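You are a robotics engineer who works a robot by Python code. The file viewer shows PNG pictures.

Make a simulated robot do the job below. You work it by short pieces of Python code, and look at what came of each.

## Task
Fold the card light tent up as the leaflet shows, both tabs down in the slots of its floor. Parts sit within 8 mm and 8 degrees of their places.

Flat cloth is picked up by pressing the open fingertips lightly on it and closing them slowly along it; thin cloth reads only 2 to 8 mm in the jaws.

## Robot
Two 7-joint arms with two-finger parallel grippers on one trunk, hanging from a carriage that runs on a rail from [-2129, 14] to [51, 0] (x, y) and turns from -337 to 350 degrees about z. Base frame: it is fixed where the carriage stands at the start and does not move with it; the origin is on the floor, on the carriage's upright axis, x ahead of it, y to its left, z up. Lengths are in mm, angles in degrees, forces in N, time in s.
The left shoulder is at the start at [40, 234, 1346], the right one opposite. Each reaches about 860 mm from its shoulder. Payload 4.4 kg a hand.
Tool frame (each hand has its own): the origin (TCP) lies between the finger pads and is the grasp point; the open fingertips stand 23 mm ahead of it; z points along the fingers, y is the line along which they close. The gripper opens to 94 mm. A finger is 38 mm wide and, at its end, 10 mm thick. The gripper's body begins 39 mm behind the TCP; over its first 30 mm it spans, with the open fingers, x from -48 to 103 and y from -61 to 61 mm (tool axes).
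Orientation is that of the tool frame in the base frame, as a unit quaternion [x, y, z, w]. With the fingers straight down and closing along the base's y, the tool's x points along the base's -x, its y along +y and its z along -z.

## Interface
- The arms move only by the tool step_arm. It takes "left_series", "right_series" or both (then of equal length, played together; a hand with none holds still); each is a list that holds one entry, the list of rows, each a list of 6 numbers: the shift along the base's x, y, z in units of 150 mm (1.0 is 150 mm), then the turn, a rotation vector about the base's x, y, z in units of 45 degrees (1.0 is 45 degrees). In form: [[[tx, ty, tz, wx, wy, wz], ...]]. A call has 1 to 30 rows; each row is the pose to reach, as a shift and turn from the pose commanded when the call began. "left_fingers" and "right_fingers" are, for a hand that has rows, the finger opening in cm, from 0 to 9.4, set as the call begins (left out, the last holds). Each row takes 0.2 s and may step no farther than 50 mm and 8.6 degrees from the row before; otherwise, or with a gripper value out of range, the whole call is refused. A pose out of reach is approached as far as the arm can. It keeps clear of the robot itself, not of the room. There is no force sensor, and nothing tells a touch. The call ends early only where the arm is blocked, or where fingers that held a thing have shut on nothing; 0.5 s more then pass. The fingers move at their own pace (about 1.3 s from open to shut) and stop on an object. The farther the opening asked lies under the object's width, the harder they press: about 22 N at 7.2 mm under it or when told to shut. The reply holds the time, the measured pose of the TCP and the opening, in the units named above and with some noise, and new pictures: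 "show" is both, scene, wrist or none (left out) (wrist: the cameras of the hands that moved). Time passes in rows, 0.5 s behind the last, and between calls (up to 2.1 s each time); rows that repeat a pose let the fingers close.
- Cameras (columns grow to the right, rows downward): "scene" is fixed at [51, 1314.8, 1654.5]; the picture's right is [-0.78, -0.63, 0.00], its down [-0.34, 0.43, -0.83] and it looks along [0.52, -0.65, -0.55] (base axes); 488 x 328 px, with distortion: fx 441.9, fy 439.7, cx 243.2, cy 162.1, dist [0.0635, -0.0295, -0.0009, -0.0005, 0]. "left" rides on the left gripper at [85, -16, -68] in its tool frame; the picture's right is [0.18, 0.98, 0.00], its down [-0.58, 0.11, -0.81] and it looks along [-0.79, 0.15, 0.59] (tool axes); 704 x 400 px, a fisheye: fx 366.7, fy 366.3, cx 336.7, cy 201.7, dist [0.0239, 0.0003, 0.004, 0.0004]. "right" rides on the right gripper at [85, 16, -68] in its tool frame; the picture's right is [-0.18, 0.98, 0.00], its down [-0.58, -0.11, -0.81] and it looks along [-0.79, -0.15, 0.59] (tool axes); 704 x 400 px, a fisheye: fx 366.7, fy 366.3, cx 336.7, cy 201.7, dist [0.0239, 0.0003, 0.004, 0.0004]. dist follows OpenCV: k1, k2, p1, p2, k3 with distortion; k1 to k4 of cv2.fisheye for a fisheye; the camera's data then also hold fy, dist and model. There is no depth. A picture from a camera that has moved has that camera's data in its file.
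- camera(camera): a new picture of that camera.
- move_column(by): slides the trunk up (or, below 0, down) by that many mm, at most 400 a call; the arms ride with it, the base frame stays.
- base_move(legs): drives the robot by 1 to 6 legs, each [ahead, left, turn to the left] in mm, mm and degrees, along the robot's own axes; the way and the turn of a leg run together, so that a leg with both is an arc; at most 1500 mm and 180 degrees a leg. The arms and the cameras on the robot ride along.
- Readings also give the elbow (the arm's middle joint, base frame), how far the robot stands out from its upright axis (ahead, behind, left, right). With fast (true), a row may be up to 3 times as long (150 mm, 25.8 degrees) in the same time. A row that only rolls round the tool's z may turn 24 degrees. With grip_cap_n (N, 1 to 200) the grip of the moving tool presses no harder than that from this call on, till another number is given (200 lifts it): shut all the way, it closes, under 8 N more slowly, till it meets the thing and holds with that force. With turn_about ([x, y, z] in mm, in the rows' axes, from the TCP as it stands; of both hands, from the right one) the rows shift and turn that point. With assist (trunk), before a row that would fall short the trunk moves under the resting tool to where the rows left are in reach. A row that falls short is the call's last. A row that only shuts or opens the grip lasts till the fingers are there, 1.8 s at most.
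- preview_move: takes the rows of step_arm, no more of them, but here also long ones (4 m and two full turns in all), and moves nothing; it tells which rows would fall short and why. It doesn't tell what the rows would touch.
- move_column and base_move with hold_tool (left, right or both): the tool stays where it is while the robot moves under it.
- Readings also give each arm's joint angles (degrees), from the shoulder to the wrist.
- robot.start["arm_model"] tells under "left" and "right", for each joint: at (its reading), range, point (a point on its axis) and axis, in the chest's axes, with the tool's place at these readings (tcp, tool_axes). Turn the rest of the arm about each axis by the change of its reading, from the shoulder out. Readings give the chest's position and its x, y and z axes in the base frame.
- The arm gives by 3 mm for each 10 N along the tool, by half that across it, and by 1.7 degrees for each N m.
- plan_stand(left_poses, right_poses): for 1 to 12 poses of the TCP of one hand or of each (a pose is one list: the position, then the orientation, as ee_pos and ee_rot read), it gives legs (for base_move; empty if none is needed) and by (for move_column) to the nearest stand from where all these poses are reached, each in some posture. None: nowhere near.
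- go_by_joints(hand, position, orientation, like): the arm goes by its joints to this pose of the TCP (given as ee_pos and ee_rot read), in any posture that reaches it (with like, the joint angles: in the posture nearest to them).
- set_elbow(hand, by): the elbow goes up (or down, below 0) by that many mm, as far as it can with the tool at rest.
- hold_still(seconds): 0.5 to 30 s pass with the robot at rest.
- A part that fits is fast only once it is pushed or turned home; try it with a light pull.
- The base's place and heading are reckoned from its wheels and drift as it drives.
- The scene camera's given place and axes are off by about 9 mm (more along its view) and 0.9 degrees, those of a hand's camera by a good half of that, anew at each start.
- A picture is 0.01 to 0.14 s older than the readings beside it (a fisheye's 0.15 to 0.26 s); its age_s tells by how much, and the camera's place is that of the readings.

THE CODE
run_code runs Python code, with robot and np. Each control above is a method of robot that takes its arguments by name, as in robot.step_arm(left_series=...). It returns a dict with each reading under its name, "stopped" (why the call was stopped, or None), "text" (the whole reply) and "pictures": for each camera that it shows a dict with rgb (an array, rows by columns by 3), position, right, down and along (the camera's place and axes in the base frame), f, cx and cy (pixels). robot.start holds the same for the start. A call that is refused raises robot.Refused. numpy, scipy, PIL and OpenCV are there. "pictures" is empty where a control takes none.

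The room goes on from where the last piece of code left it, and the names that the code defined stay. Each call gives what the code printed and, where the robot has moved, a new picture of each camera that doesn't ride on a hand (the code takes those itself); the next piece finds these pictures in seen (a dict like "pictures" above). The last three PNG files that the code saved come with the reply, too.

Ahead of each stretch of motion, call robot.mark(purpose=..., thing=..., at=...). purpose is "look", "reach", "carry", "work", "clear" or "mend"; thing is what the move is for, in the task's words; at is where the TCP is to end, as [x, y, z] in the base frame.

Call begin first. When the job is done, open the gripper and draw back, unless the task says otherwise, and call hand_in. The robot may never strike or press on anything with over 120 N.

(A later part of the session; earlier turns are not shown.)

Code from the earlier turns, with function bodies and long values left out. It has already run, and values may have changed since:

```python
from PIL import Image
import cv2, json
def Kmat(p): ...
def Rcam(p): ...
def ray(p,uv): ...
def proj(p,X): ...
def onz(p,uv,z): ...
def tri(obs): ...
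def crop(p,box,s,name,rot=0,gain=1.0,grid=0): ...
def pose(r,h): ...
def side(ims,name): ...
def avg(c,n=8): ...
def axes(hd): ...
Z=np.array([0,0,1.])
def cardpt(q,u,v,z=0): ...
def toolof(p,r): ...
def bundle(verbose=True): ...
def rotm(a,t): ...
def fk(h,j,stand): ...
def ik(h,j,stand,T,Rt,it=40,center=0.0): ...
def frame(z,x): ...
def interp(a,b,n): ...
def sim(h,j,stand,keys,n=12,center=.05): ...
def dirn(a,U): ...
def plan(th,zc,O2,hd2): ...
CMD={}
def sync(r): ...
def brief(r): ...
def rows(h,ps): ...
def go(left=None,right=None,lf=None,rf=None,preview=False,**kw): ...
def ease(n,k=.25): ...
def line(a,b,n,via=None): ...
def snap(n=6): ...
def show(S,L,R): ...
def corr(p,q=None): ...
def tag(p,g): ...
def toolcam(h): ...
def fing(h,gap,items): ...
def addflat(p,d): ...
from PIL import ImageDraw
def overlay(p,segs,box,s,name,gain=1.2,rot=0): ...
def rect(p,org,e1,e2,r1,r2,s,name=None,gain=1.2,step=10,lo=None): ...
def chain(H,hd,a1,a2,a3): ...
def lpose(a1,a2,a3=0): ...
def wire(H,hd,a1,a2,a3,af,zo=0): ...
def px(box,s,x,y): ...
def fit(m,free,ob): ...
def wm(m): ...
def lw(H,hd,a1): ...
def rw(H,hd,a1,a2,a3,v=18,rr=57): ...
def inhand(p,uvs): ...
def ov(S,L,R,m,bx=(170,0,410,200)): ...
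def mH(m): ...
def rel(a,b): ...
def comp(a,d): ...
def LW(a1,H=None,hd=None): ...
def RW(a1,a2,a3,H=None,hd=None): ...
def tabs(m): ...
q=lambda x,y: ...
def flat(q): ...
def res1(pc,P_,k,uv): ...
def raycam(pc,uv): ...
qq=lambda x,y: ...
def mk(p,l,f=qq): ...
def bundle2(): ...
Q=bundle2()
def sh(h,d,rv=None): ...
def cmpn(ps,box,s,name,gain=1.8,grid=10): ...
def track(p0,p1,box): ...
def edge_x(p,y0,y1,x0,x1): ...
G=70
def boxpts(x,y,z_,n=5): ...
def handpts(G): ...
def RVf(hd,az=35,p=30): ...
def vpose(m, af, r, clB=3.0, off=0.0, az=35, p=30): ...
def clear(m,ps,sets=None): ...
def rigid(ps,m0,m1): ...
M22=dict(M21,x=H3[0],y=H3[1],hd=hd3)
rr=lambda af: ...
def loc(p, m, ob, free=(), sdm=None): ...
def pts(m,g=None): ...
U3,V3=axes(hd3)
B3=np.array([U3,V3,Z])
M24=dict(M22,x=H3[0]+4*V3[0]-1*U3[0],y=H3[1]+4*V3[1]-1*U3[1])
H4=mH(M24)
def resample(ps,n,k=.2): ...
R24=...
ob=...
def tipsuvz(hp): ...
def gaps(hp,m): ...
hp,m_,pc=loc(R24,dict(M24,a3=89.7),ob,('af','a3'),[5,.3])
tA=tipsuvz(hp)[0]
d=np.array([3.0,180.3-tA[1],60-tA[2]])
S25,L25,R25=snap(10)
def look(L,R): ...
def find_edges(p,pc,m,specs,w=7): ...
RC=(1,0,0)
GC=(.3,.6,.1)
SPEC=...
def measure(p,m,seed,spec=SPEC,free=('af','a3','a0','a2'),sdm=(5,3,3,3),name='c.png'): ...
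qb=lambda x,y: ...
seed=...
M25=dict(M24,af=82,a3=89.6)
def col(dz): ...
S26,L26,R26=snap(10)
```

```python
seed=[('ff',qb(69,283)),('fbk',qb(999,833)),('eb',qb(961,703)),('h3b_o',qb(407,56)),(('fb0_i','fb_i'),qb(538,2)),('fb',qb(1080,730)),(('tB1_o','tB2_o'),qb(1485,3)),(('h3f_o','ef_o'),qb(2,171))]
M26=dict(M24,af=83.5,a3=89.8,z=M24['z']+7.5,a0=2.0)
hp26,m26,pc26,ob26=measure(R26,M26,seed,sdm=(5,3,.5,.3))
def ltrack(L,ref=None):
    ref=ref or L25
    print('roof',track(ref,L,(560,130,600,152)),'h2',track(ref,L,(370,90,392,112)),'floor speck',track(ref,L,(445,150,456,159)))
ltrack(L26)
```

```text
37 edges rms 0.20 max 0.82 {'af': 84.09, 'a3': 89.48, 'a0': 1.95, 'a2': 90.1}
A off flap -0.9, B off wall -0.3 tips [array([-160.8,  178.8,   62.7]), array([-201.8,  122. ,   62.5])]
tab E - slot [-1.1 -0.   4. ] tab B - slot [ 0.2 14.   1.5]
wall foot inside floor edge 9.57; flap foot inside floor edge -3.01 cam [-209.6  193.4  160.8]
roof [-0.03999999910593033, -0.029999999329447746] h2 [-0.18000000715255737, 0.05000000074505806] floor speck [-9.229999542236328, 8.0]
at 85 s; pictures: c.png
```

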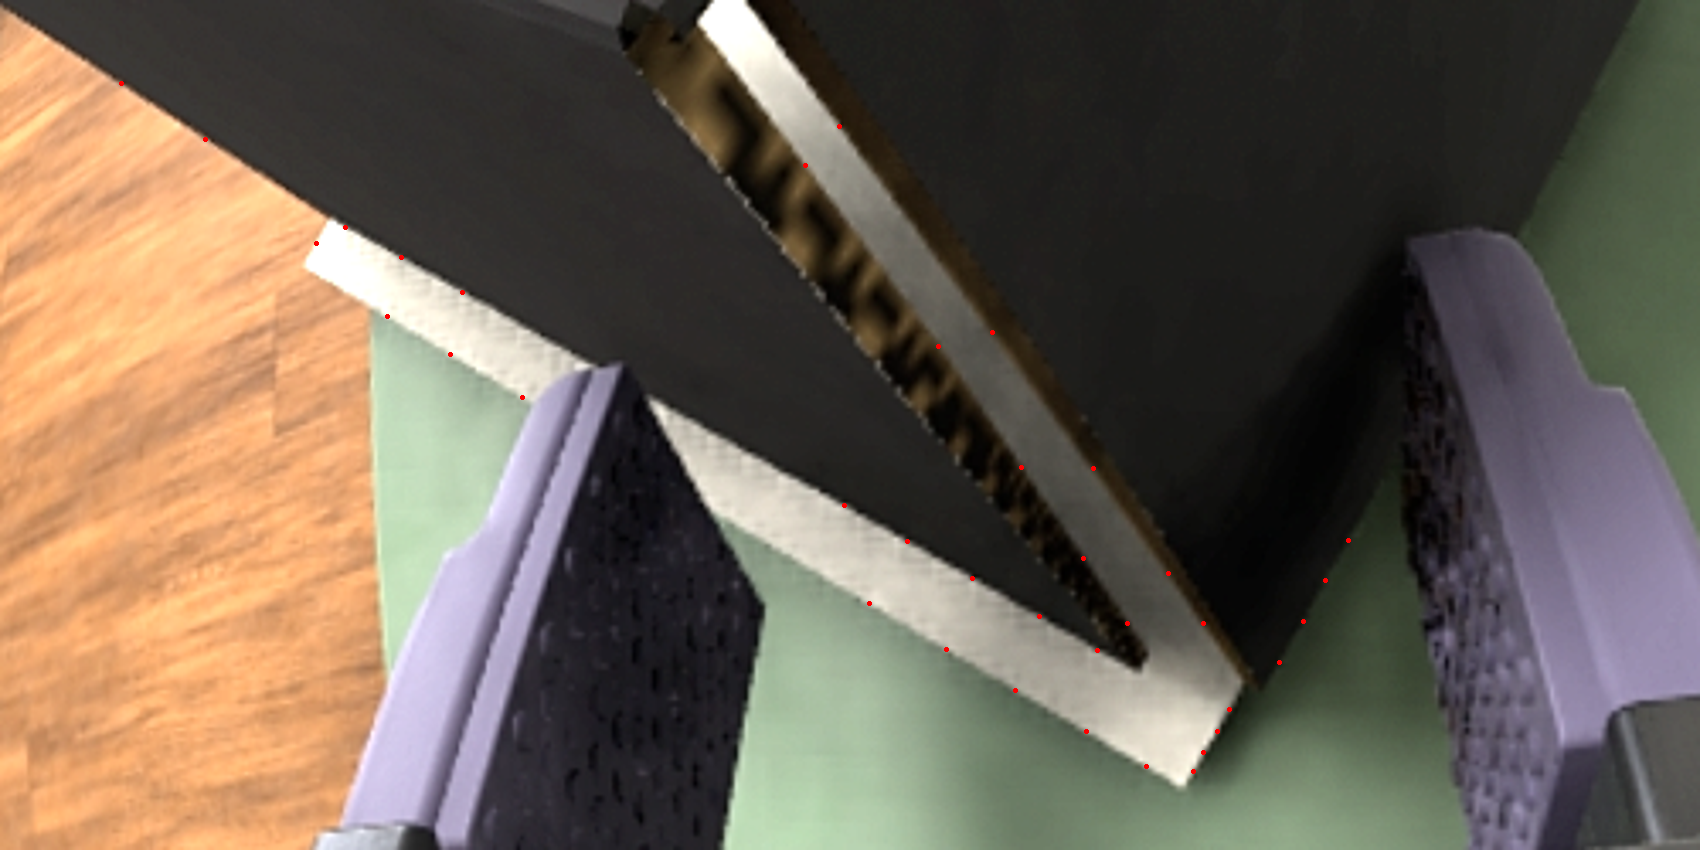

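```python
robot.mark(purpose='work',thing='card light tent: push the back flap in until its tab is over the slot',at=sh('right',np.array([0,-9,0])@B3)[0].tolist())
r=go(right=line(CMD['right'],sh('right',np.array([0,-5.5,0])@B3),5))
S27,L27,R27=snap(10);look(L27,R27);ltrack(L27)
```

```text
stopped: None t 86.3
left [745.9 414.6 909.3] gap 2.2 dev [-2.  -0.1  2.3] [-0.   0.2 -0.7] j [  81.   37. -116.   45. -137.  -50.   54.] elbow [ 333.  481. 1048.]
right [723.1 159.6 863.9] gap 70.3 dev [ 0.1 -1.4 -0.5] [-0.  -0.  -0.1] j [ 55.  -1. -35.  51.  76. -61. 122.] elbow [ 435. -156.  922.]
roof [-0.9700000286102295, 1.340000033378601] h2 [-0.5299999713897705, -0.11999999731779099] floor speck [-1.7899999618530273, 4.920000076293945]
at 86 s; pictures: scene, a.png, b.png
```

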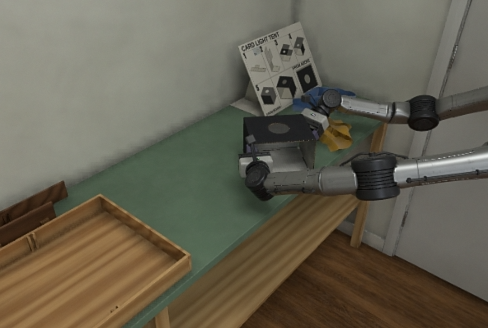

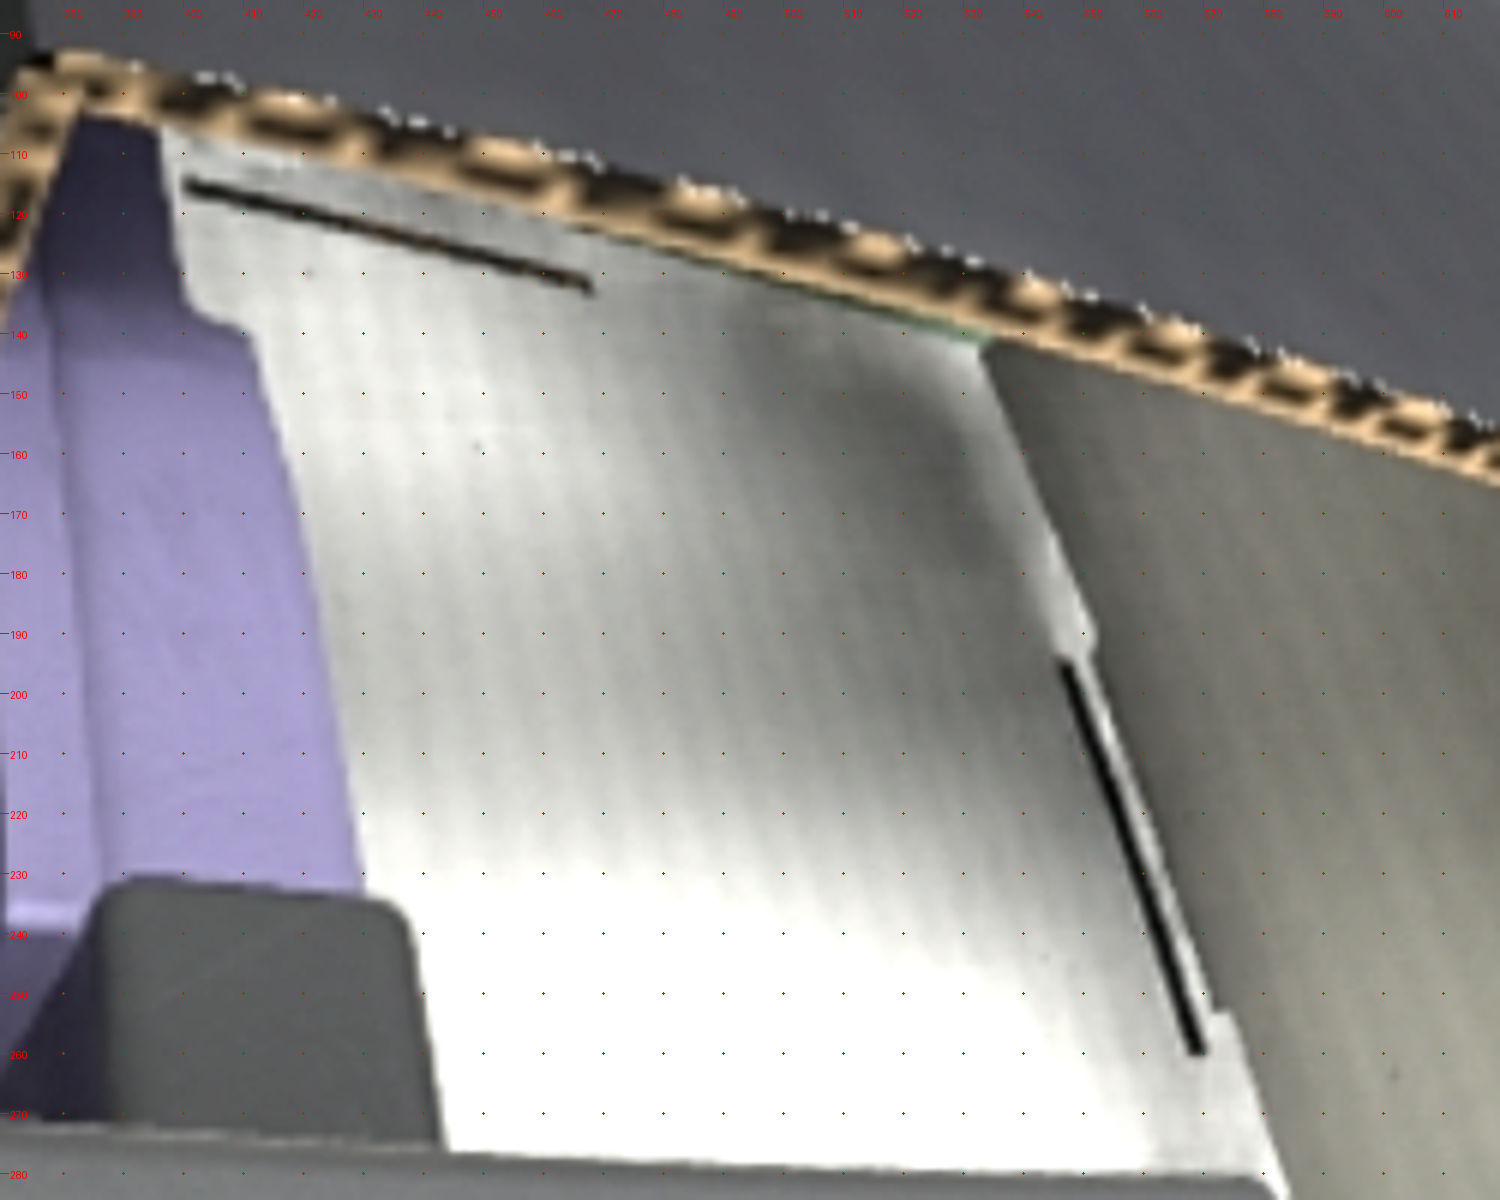

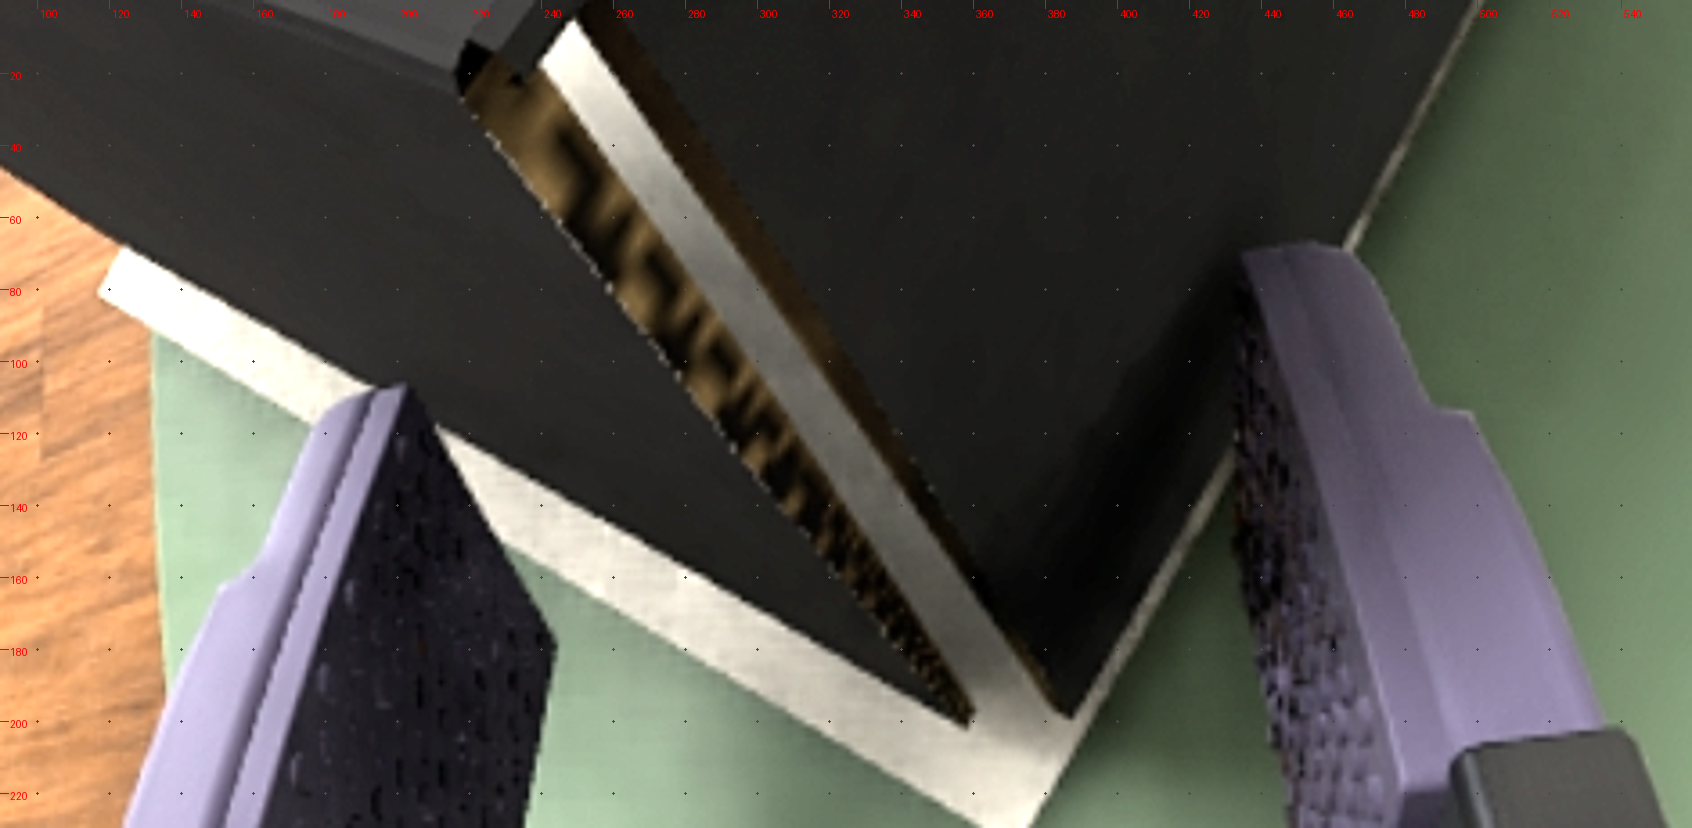

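```python
SPEC2=[(('fbk','ff'),[.03,.08,.14,.2,.27,.72,.8,.88],RC,(0,-1)),(('fbk','fb1'),[.03,.07,.11,.15,.19,.42,.48,.54],RC,(-1,0)),(('ff','h1t'),[.022],(0,0,1),(1,0)),
(('eb_o','ef_o'),[.03,.08,.14,.2,.26,.75,.82,.92],GC,(0,1)),(('h3f_o','ef_o'),[.35,.5,.65,.8],GC,(0,1)),(('h3b_i','eb_i'),[.02,.05,.12,.25,.4,.6,.85],GC,(1,0)),(('fb0_i','fb_i'),[.02,.05,.12,.25,.4,.6,.85],GC,(-1,0)),(('fb_o','fa_o'),[.02,.05,.08,.11],GC,(1,0))]
seed=[('ff',qb(95,291)),(('fbk','ff'),qb(985,826)),(('fbk','fb1'),qb(1030,826)),('eb',qb(972,722)),('h3b_o',qb(458,96)),(('fb0_i','fb_i'),qb(577,22)),('fb',qb(1066,717)),(('tB1_o','tB2_o'),qb(1470,3)),(('fbk','fb1'),qb(1484,3)),(('h3f_o','ef_o'),qb(2,168))]
M27=dict(M24,af=86,a3=89.3,z=M24['z']+10,a0=2.6,a2=91)
hp27,m27,pc27,ob27=measure(R27,M27,seed,SPEC2,sdm=(5,3,.5,1))
# left camera: angles of roof and floor against the first wall
SPECL=[(('h2f_u','h3f_u'),[.05,.08,.12,.16,.3,.36,.42],(1,0,-1),(0,-1))]
def slotc(L,box):
    a=L['rgb'][box[1]:box[3],box[0]:box[2]].astype(float).mean(2);w=np.clip(np.median(a)*.6-a,0,None);y,x=np.mgrid[box[1]:box[3],box[0]:box[2]];return np.round([(w*x).sum()/w.sum(),(w*y).sum()/w.sum()],2)
pcL=corr(L25);P0=pts(dict(M22));P1=pts(dict(M22,a2=91));f_=lambda P_:proj(pcL,P_['h2f']+.24*(P_['h3f']-P_['h2f']))[0]
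print(f_(P0),np.round(f_(P1)-f_(P0),2).tolist())
```

```text
41 edges rms 0.25 max 1.06 {'af': 85.94, 'a3': 88.77, 'a0': 3.07, 'a2': 90.62}
A off flap -0.3, B off wall -0.5 tips [array([-160.5,  176.8,   64.9]), array([-201.8,  120.3,   65. ])]
tab E - slot [-1.7  0.   6.1] tab B - slot [1.3 9.6 2.1]
wall foot inside floor edge 9.00; flap foot inside floor edge 1.23 cam [-209.6  192.5  162.6]
[568.2 148.7] [-1.98, 2.3]
at 86 s; pictures: c.png
```

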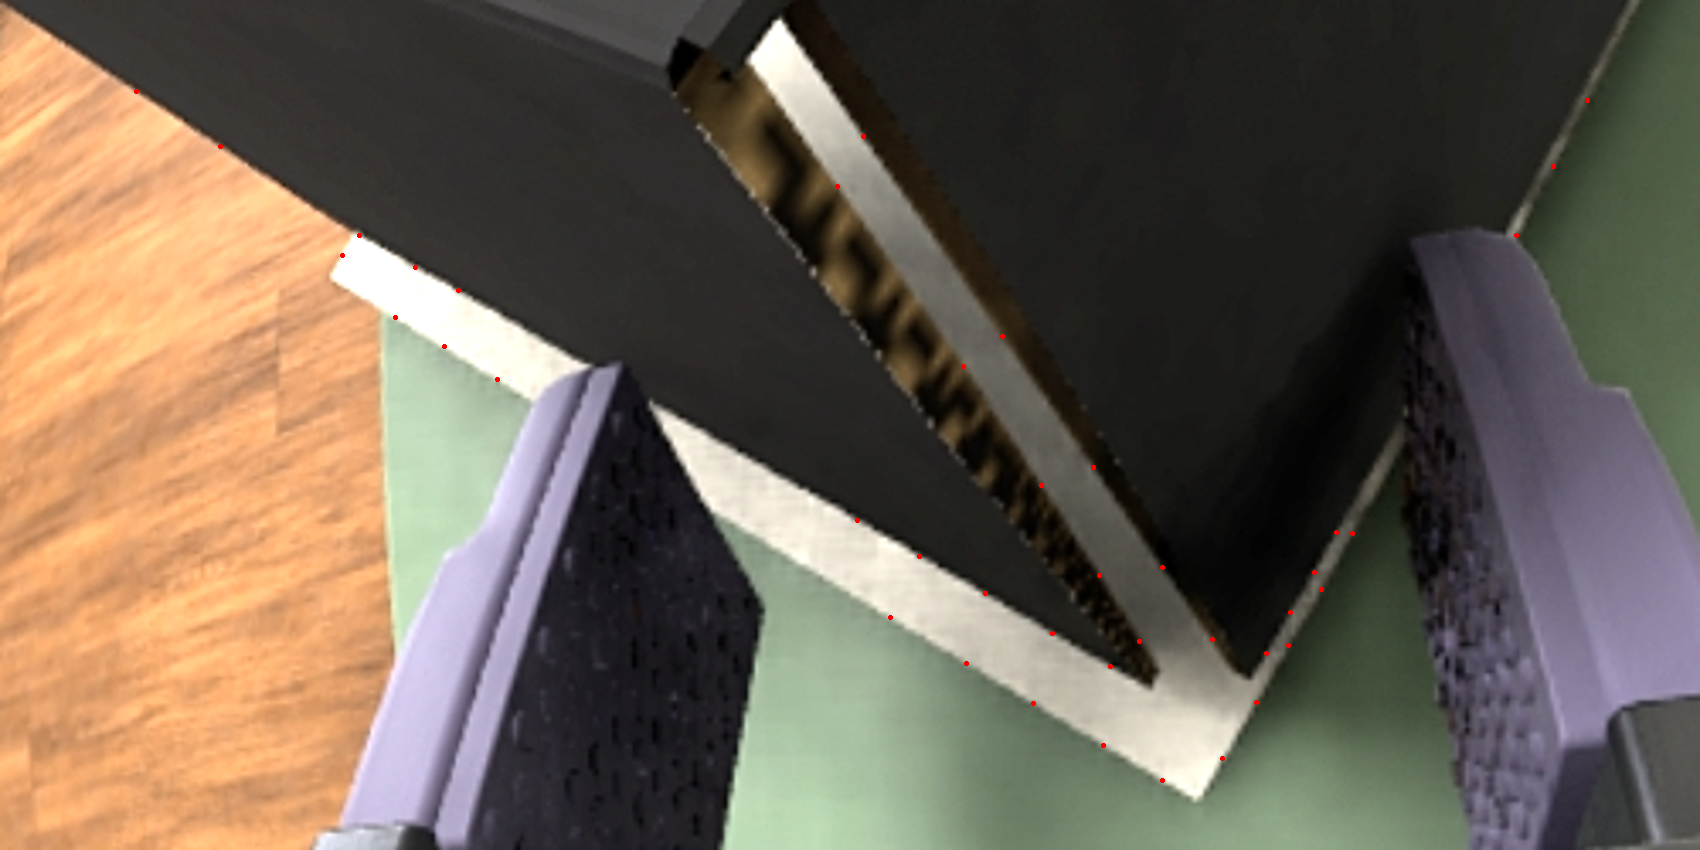

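```python
def predict_seed(pc,m):
    P_=pts(m);return [(k,tuple(proj(pc,P_[k])[0])) for k in('ff','fbk','eb','h3b_o','fb')]
r=go(right=line(CMD['right'],sh('right',np.array([.8,-4.6,1.2])@B3),5))
S28,L28,R28=snap(10);look(L28,R28);ltrack(L28)
crop(R28,(90,0,560,260),3.6,'b.png',gain=2.2,grid=20)
```

```text
stopped: None t 87.6
left [746.1 414.7 909.5] gap 2.2 dev [-1.8 -0.   2.5] [-0.2  0.3 -0.6] j [  81.   37. -116.   45. -136.  -50.   54.] elbow [ 333.  481. 1048.]
right [719.3 162.1 865.4] gap 70.3 dev [-0.8 -2.5 -0.2] [-0.1  0.   0. ] j [ 55.  -1. -36.  52.  76. -61. 123.] elbow [ 436. -156.  918.]
roof [-0.5899999737739563, 0.8399999737739563] h2 [-0.6800000071525574, -0.10000000149011612] floor speck [-12.079999923706055, -2.240000009536743]
at 88 s; pictures: scene, a.png, b.png
```

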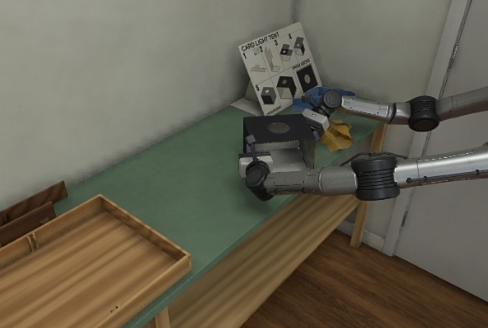

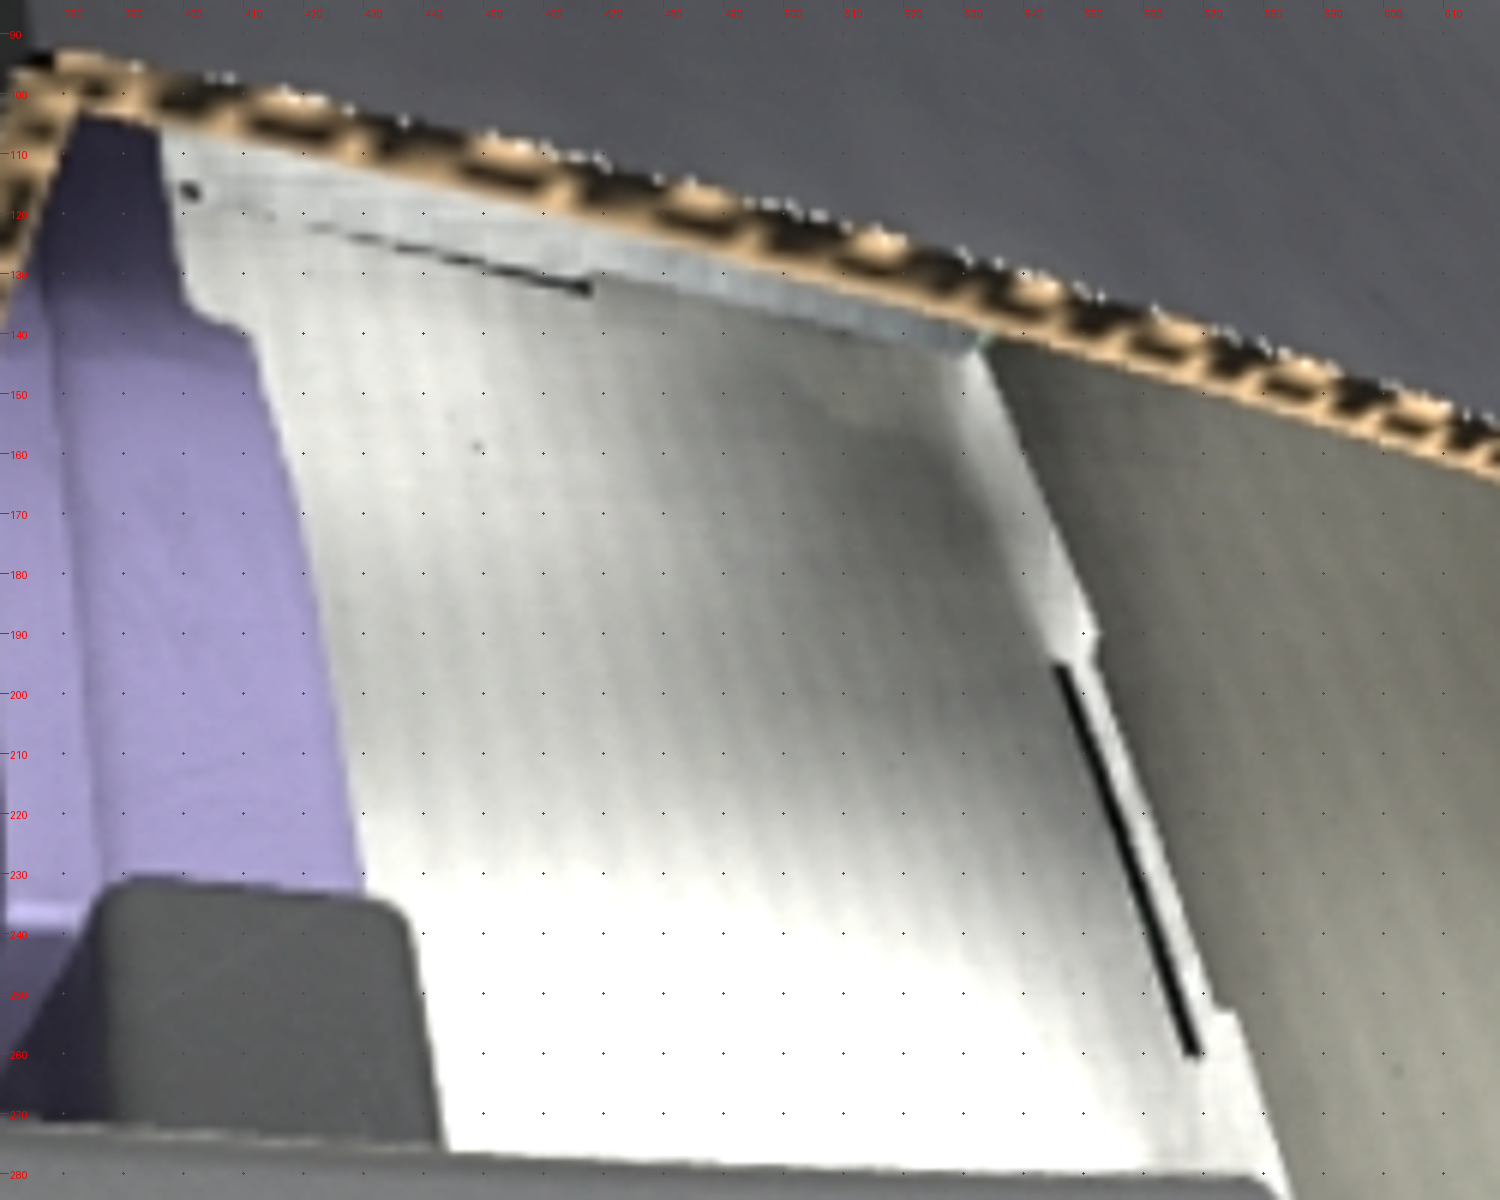

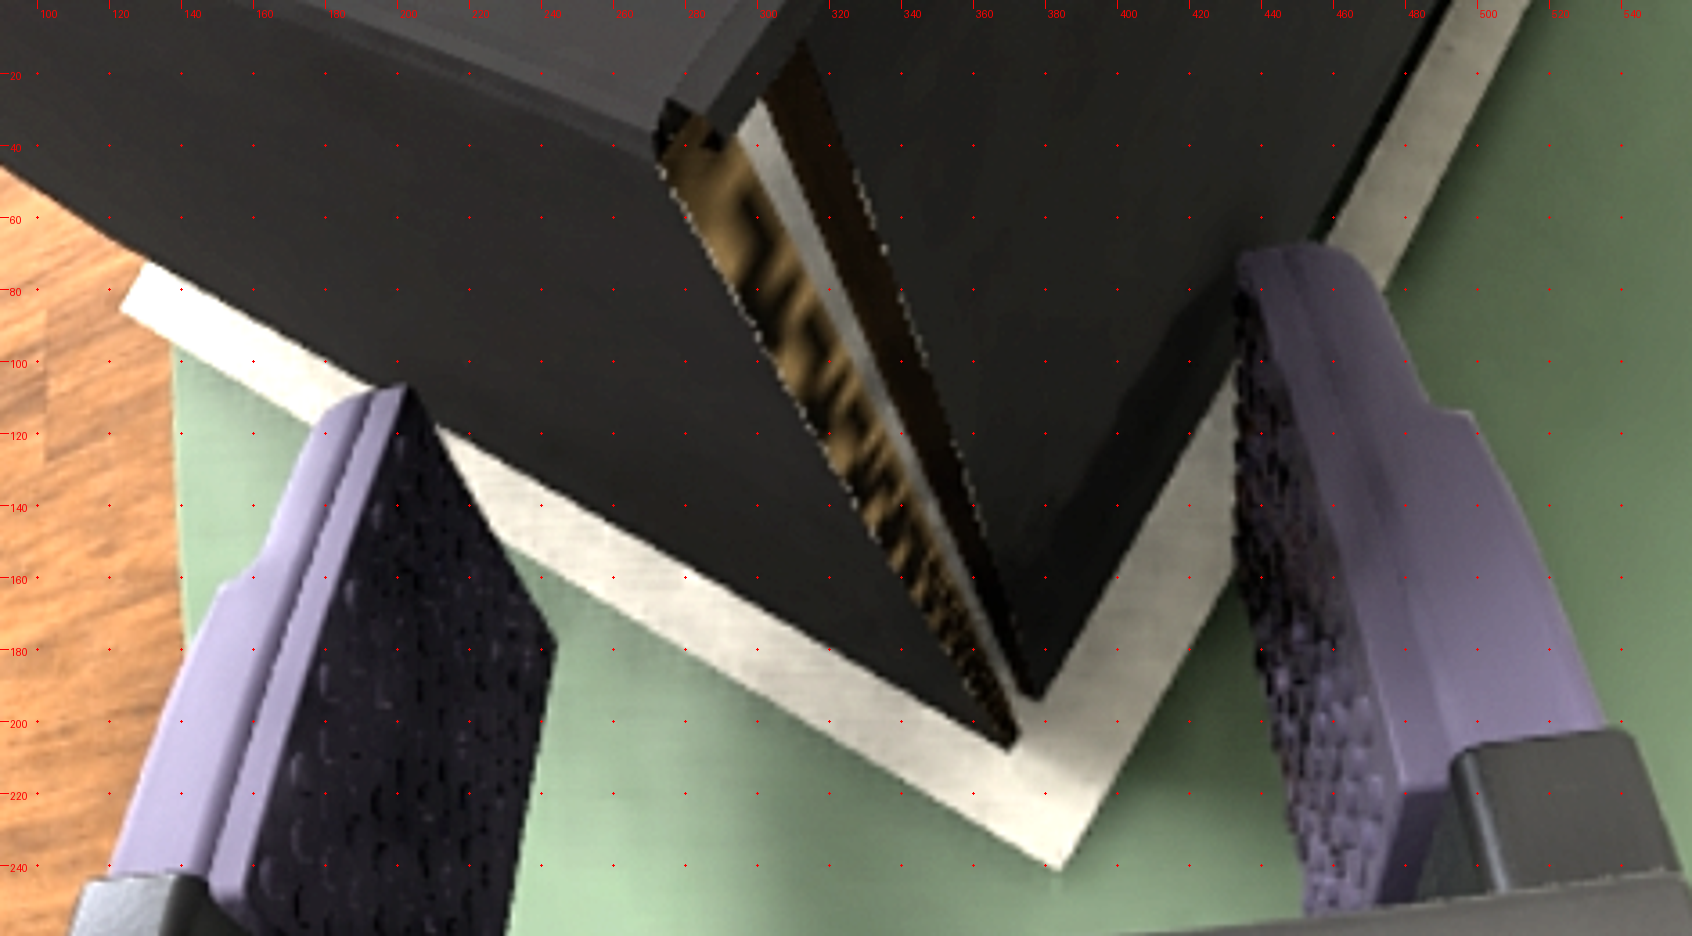

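```python
seed=[('ff',qb(118,308)),('fbk',qb(1060,872)),('eb',qb(1015,743)),('h3b_o',qb(655,165)),(('fb0_i','fb_i'),qb(762,100)),('fb',qb(1029,697)),(('fbk','fb1'),qb(1531,3)),(('h3f_o','ef_o'),qb(2,164))]
M28=dict(M24,af=90,a3=89,z=M24['z']+10,a0=3,a2=90.5)
hp28,m28,pc28,ob28=measure(R28,M28,seed,SPEC2,sdm=(5,3,.5,1))
def rectpc(p,pc,org,e1,e2,r1,r2,s,name,gain=3):
    a=np.arange(r1[0],r1[1],1/s);b=np.arange(r2[0],r2[1],1/s);A,B=np.meshgrid(a,b)
    uv=proj(pc,(org+A[...,None]*e1+B[...,None]*e2).reshape(-1,3)).reshape(*A.shape,2).astype(np.float32)
    im=cv2.remap(p['rgb'].astype(np.float32),uv[...,0],uv[...,1],cv2.INTER_LINEAR)
    if name: Image.fromarray(np.clip(255*(im*gain/255)**.6,0,255).astype(np.uint8)).save(name)
    return im
def backprofile(p,pc,m,name=None):
    P_=pts(m);e1=(P_['fb1']-P_['fbk']);e1/=np.linalg.norm(e1)
    im=rectpc(p,pc,P_['fbk'],e1,-V3,(92,125),(-2,16),2,None);print(dict(zip(np.arange(-2,16,.5).tolist(),np.round(im[...,0].mean(1)).astype(int).tolist())))
    if name: rectpc(p,pc,P_['fbk'],e1,-V3,(70,135),(-4,22),20,name,gain=2)
backprofile(R28,pc28,m28,'a.png')
```

```text
42 edges rms 0.46 max 1.87 {'af': 90.4, 'a3': 88.82, 'a0': 3.68, 'a2': 90.62}
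A off flap -0.4, B off wall -0.5 tips [array([-160.5,  170.5,   65.4]), array([-201.7,  114. ,   65.1])]
tab E - slot [-1.7 -0.   8.2] tab B - slot [ 1.3 -0.9  2.9]
wall foot inside floor edge 9.12; flap foot inside floor edge 11.68 cam [-209.7  185.6  163.2]
{-2.0: 22, -1.5: 20, -1.0: 19, -0.5: 23, 0.0: 44, 0.5: 60, 1.0: 63, 1.5: 62, 2.0: 61, 2.5: 61, 3.0: 60, 3.5: 60, 4.0: 59, 4.5: 59, 5.0: 58, 5.5: 57, 6.0: 56, 6.5: 55, 7.0: 53, 7.5: 52, 8.0: 52, 8.5: 52, 9.0: 51, 9.5: 38, 10.0: 15, 10.5: 3, 11.0: 3, 11.5: 6, 12.0: 13, 12.5: 19, 13.0: 19, 13.5: 19, 14.0: 19, 14.5: 19, 15.0: 19, 15.5: 19}
at 88 s; pictures: c.png, a.png
```

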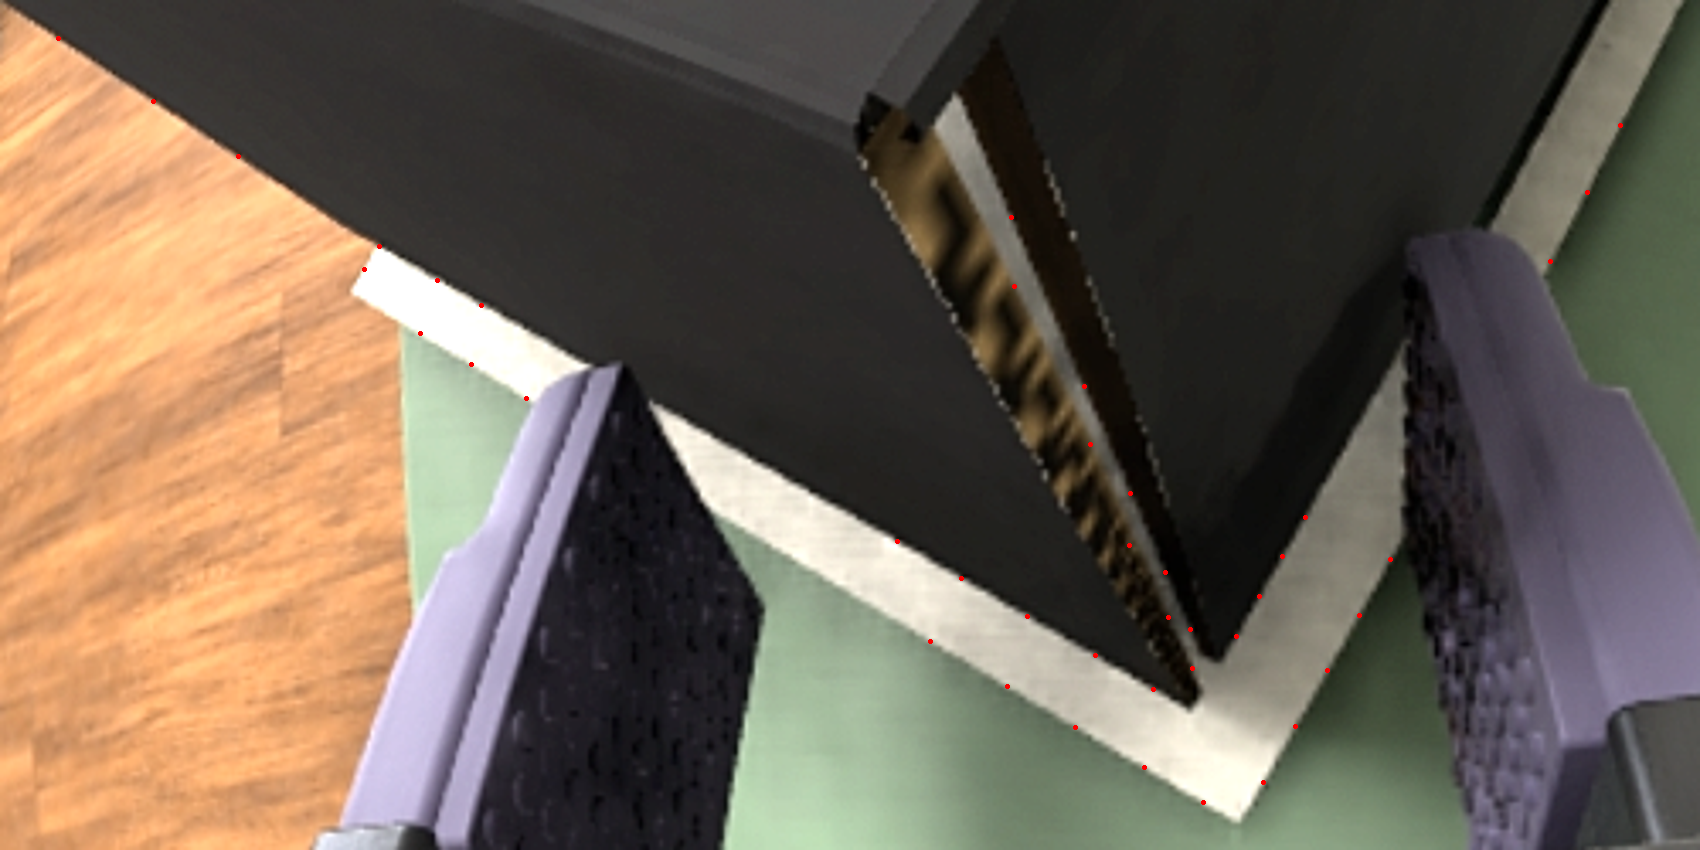

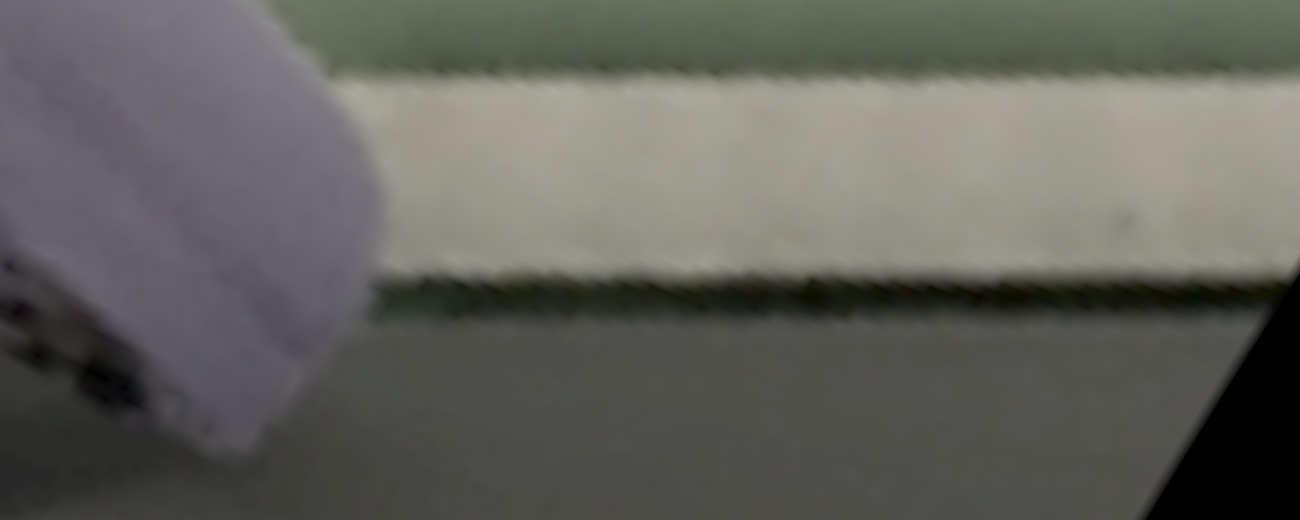

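```python
def turn_corner(deg,d=(0,0,0)):
    t,R=CMD['right'];A=t+R@[19,G/2,23];B=t+R@[19,-G/2,23];c=B+((A-B)@V3)*V3;Rz=rotm(Z,np.radians(deg))
    return c+Rz@(t-c)+np.array(d)@B3,Rz@R
robot.mark(purpose='work',thing='card light tent: lower both tabs into the slots of its floor',at=(CMD['right'][0]-10*Z).tolist())
r=go(left=line(CMD['left'],sh('left',[0,0,-4.2]),5),right=line(CMD['right'],turn_corner(-.95,(0,.3,-4)),5))
S29,L29,R29=snap(10);look(L29,R29);ltrack(L29)
def remeasure(R,Rprev,pcprev,mprev,dz,da0):
    P_=pts(mprev);seed=[]
    for k in('ff','fbk','eb','h3b_o','fb'):
        c=proj(pcprev,P_[k])[0];x,y=np.round(c).astype(int);h=7 if k in('eb','fb') else 12
        try: seed.append((k,tuple(c+track(Rprev,R,(x-h,y-h,x+h,y+h)))))
        except Exception as e: print('lost',k)
    m=dict(mprev,z=mprev['z']+dz,a0=mprev['a0']+da0)
    out=measure(R,m,seed,SPEC2,sdm=(5,3,.7,1));backprofile(R,out[2],out[1]);return out
hp29,m29,pc29,ob29=remeasure(R29,R28,pc28,m28,-4,-1.1)
```

```text
stopped: None t 88.8
left [746.9 415.9 905.1] gap 2.2 dev [-1.   1.2  2.3] [-0.3  0.3 -0.5] j [  80.   37. -116.   45. -136.  -50.   54.] elbow [ 334.  480. 1048.]
right [720.  164.5 863.4] gap 70.2 dev [-0.4 -0.1  1.8] [-0.1  0.  -0.2] j [ 54.  -1. -36.  52.  75. -60. 124.] elbow [ 435. -155.  918.]
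roof [-0.11999999731779099, -0.3499999940395355] h2 [-0.6299999952316284, -0.1599999964237213] floor speck [-8.449999809265137, 8.779999732971191]
35 edges rms 0.59 max 2.57 {'af': 90.94, 'a3': 92.03, 'a0': 2.99, 'a2': 87.95}
A off flap -0.5, B off wall -0.6 tips [array([-160.6,  169.6,   61.9]), array([-200.8,  112.3,   61.6])]
tab E - slot [-0.2  0.  15.1] tab B - slot [-4.9 -2.2  6.4]
wall foot inside floor edge 10.57; flap foot inside floor edge 12.88 cam [-210.7  184.2  159.3]
{-2.0: 23, -1.5: 22, -1.0: 20, -0.5: 23, 0.0: 43, 0.5: 61, 1.0: 65, 1.5: 64, 2.0: 63, 2.5: 63, 3.0: 62, 3.5: 62, 4.0: 61, 4.5: 61, 5.0: 60, 5.5: 60, 6.0: 59, 6.5: 58, 7.0: 57, 7.5: 57, 8.0: 56, 8.5: 57, 9.0: 57, 9.5: 44, 10.0: 18, 10.5: 3, 11.0: 3, 11.5: 3, 12.0: 4, 12.5: 4, 13.0: 4, 13.5: 8, 14.0: 17, 14.5: 21, 15.0: 20, 15.5: 19}
at 89 s; pictures: scene, a.png, b.png, c.png
```

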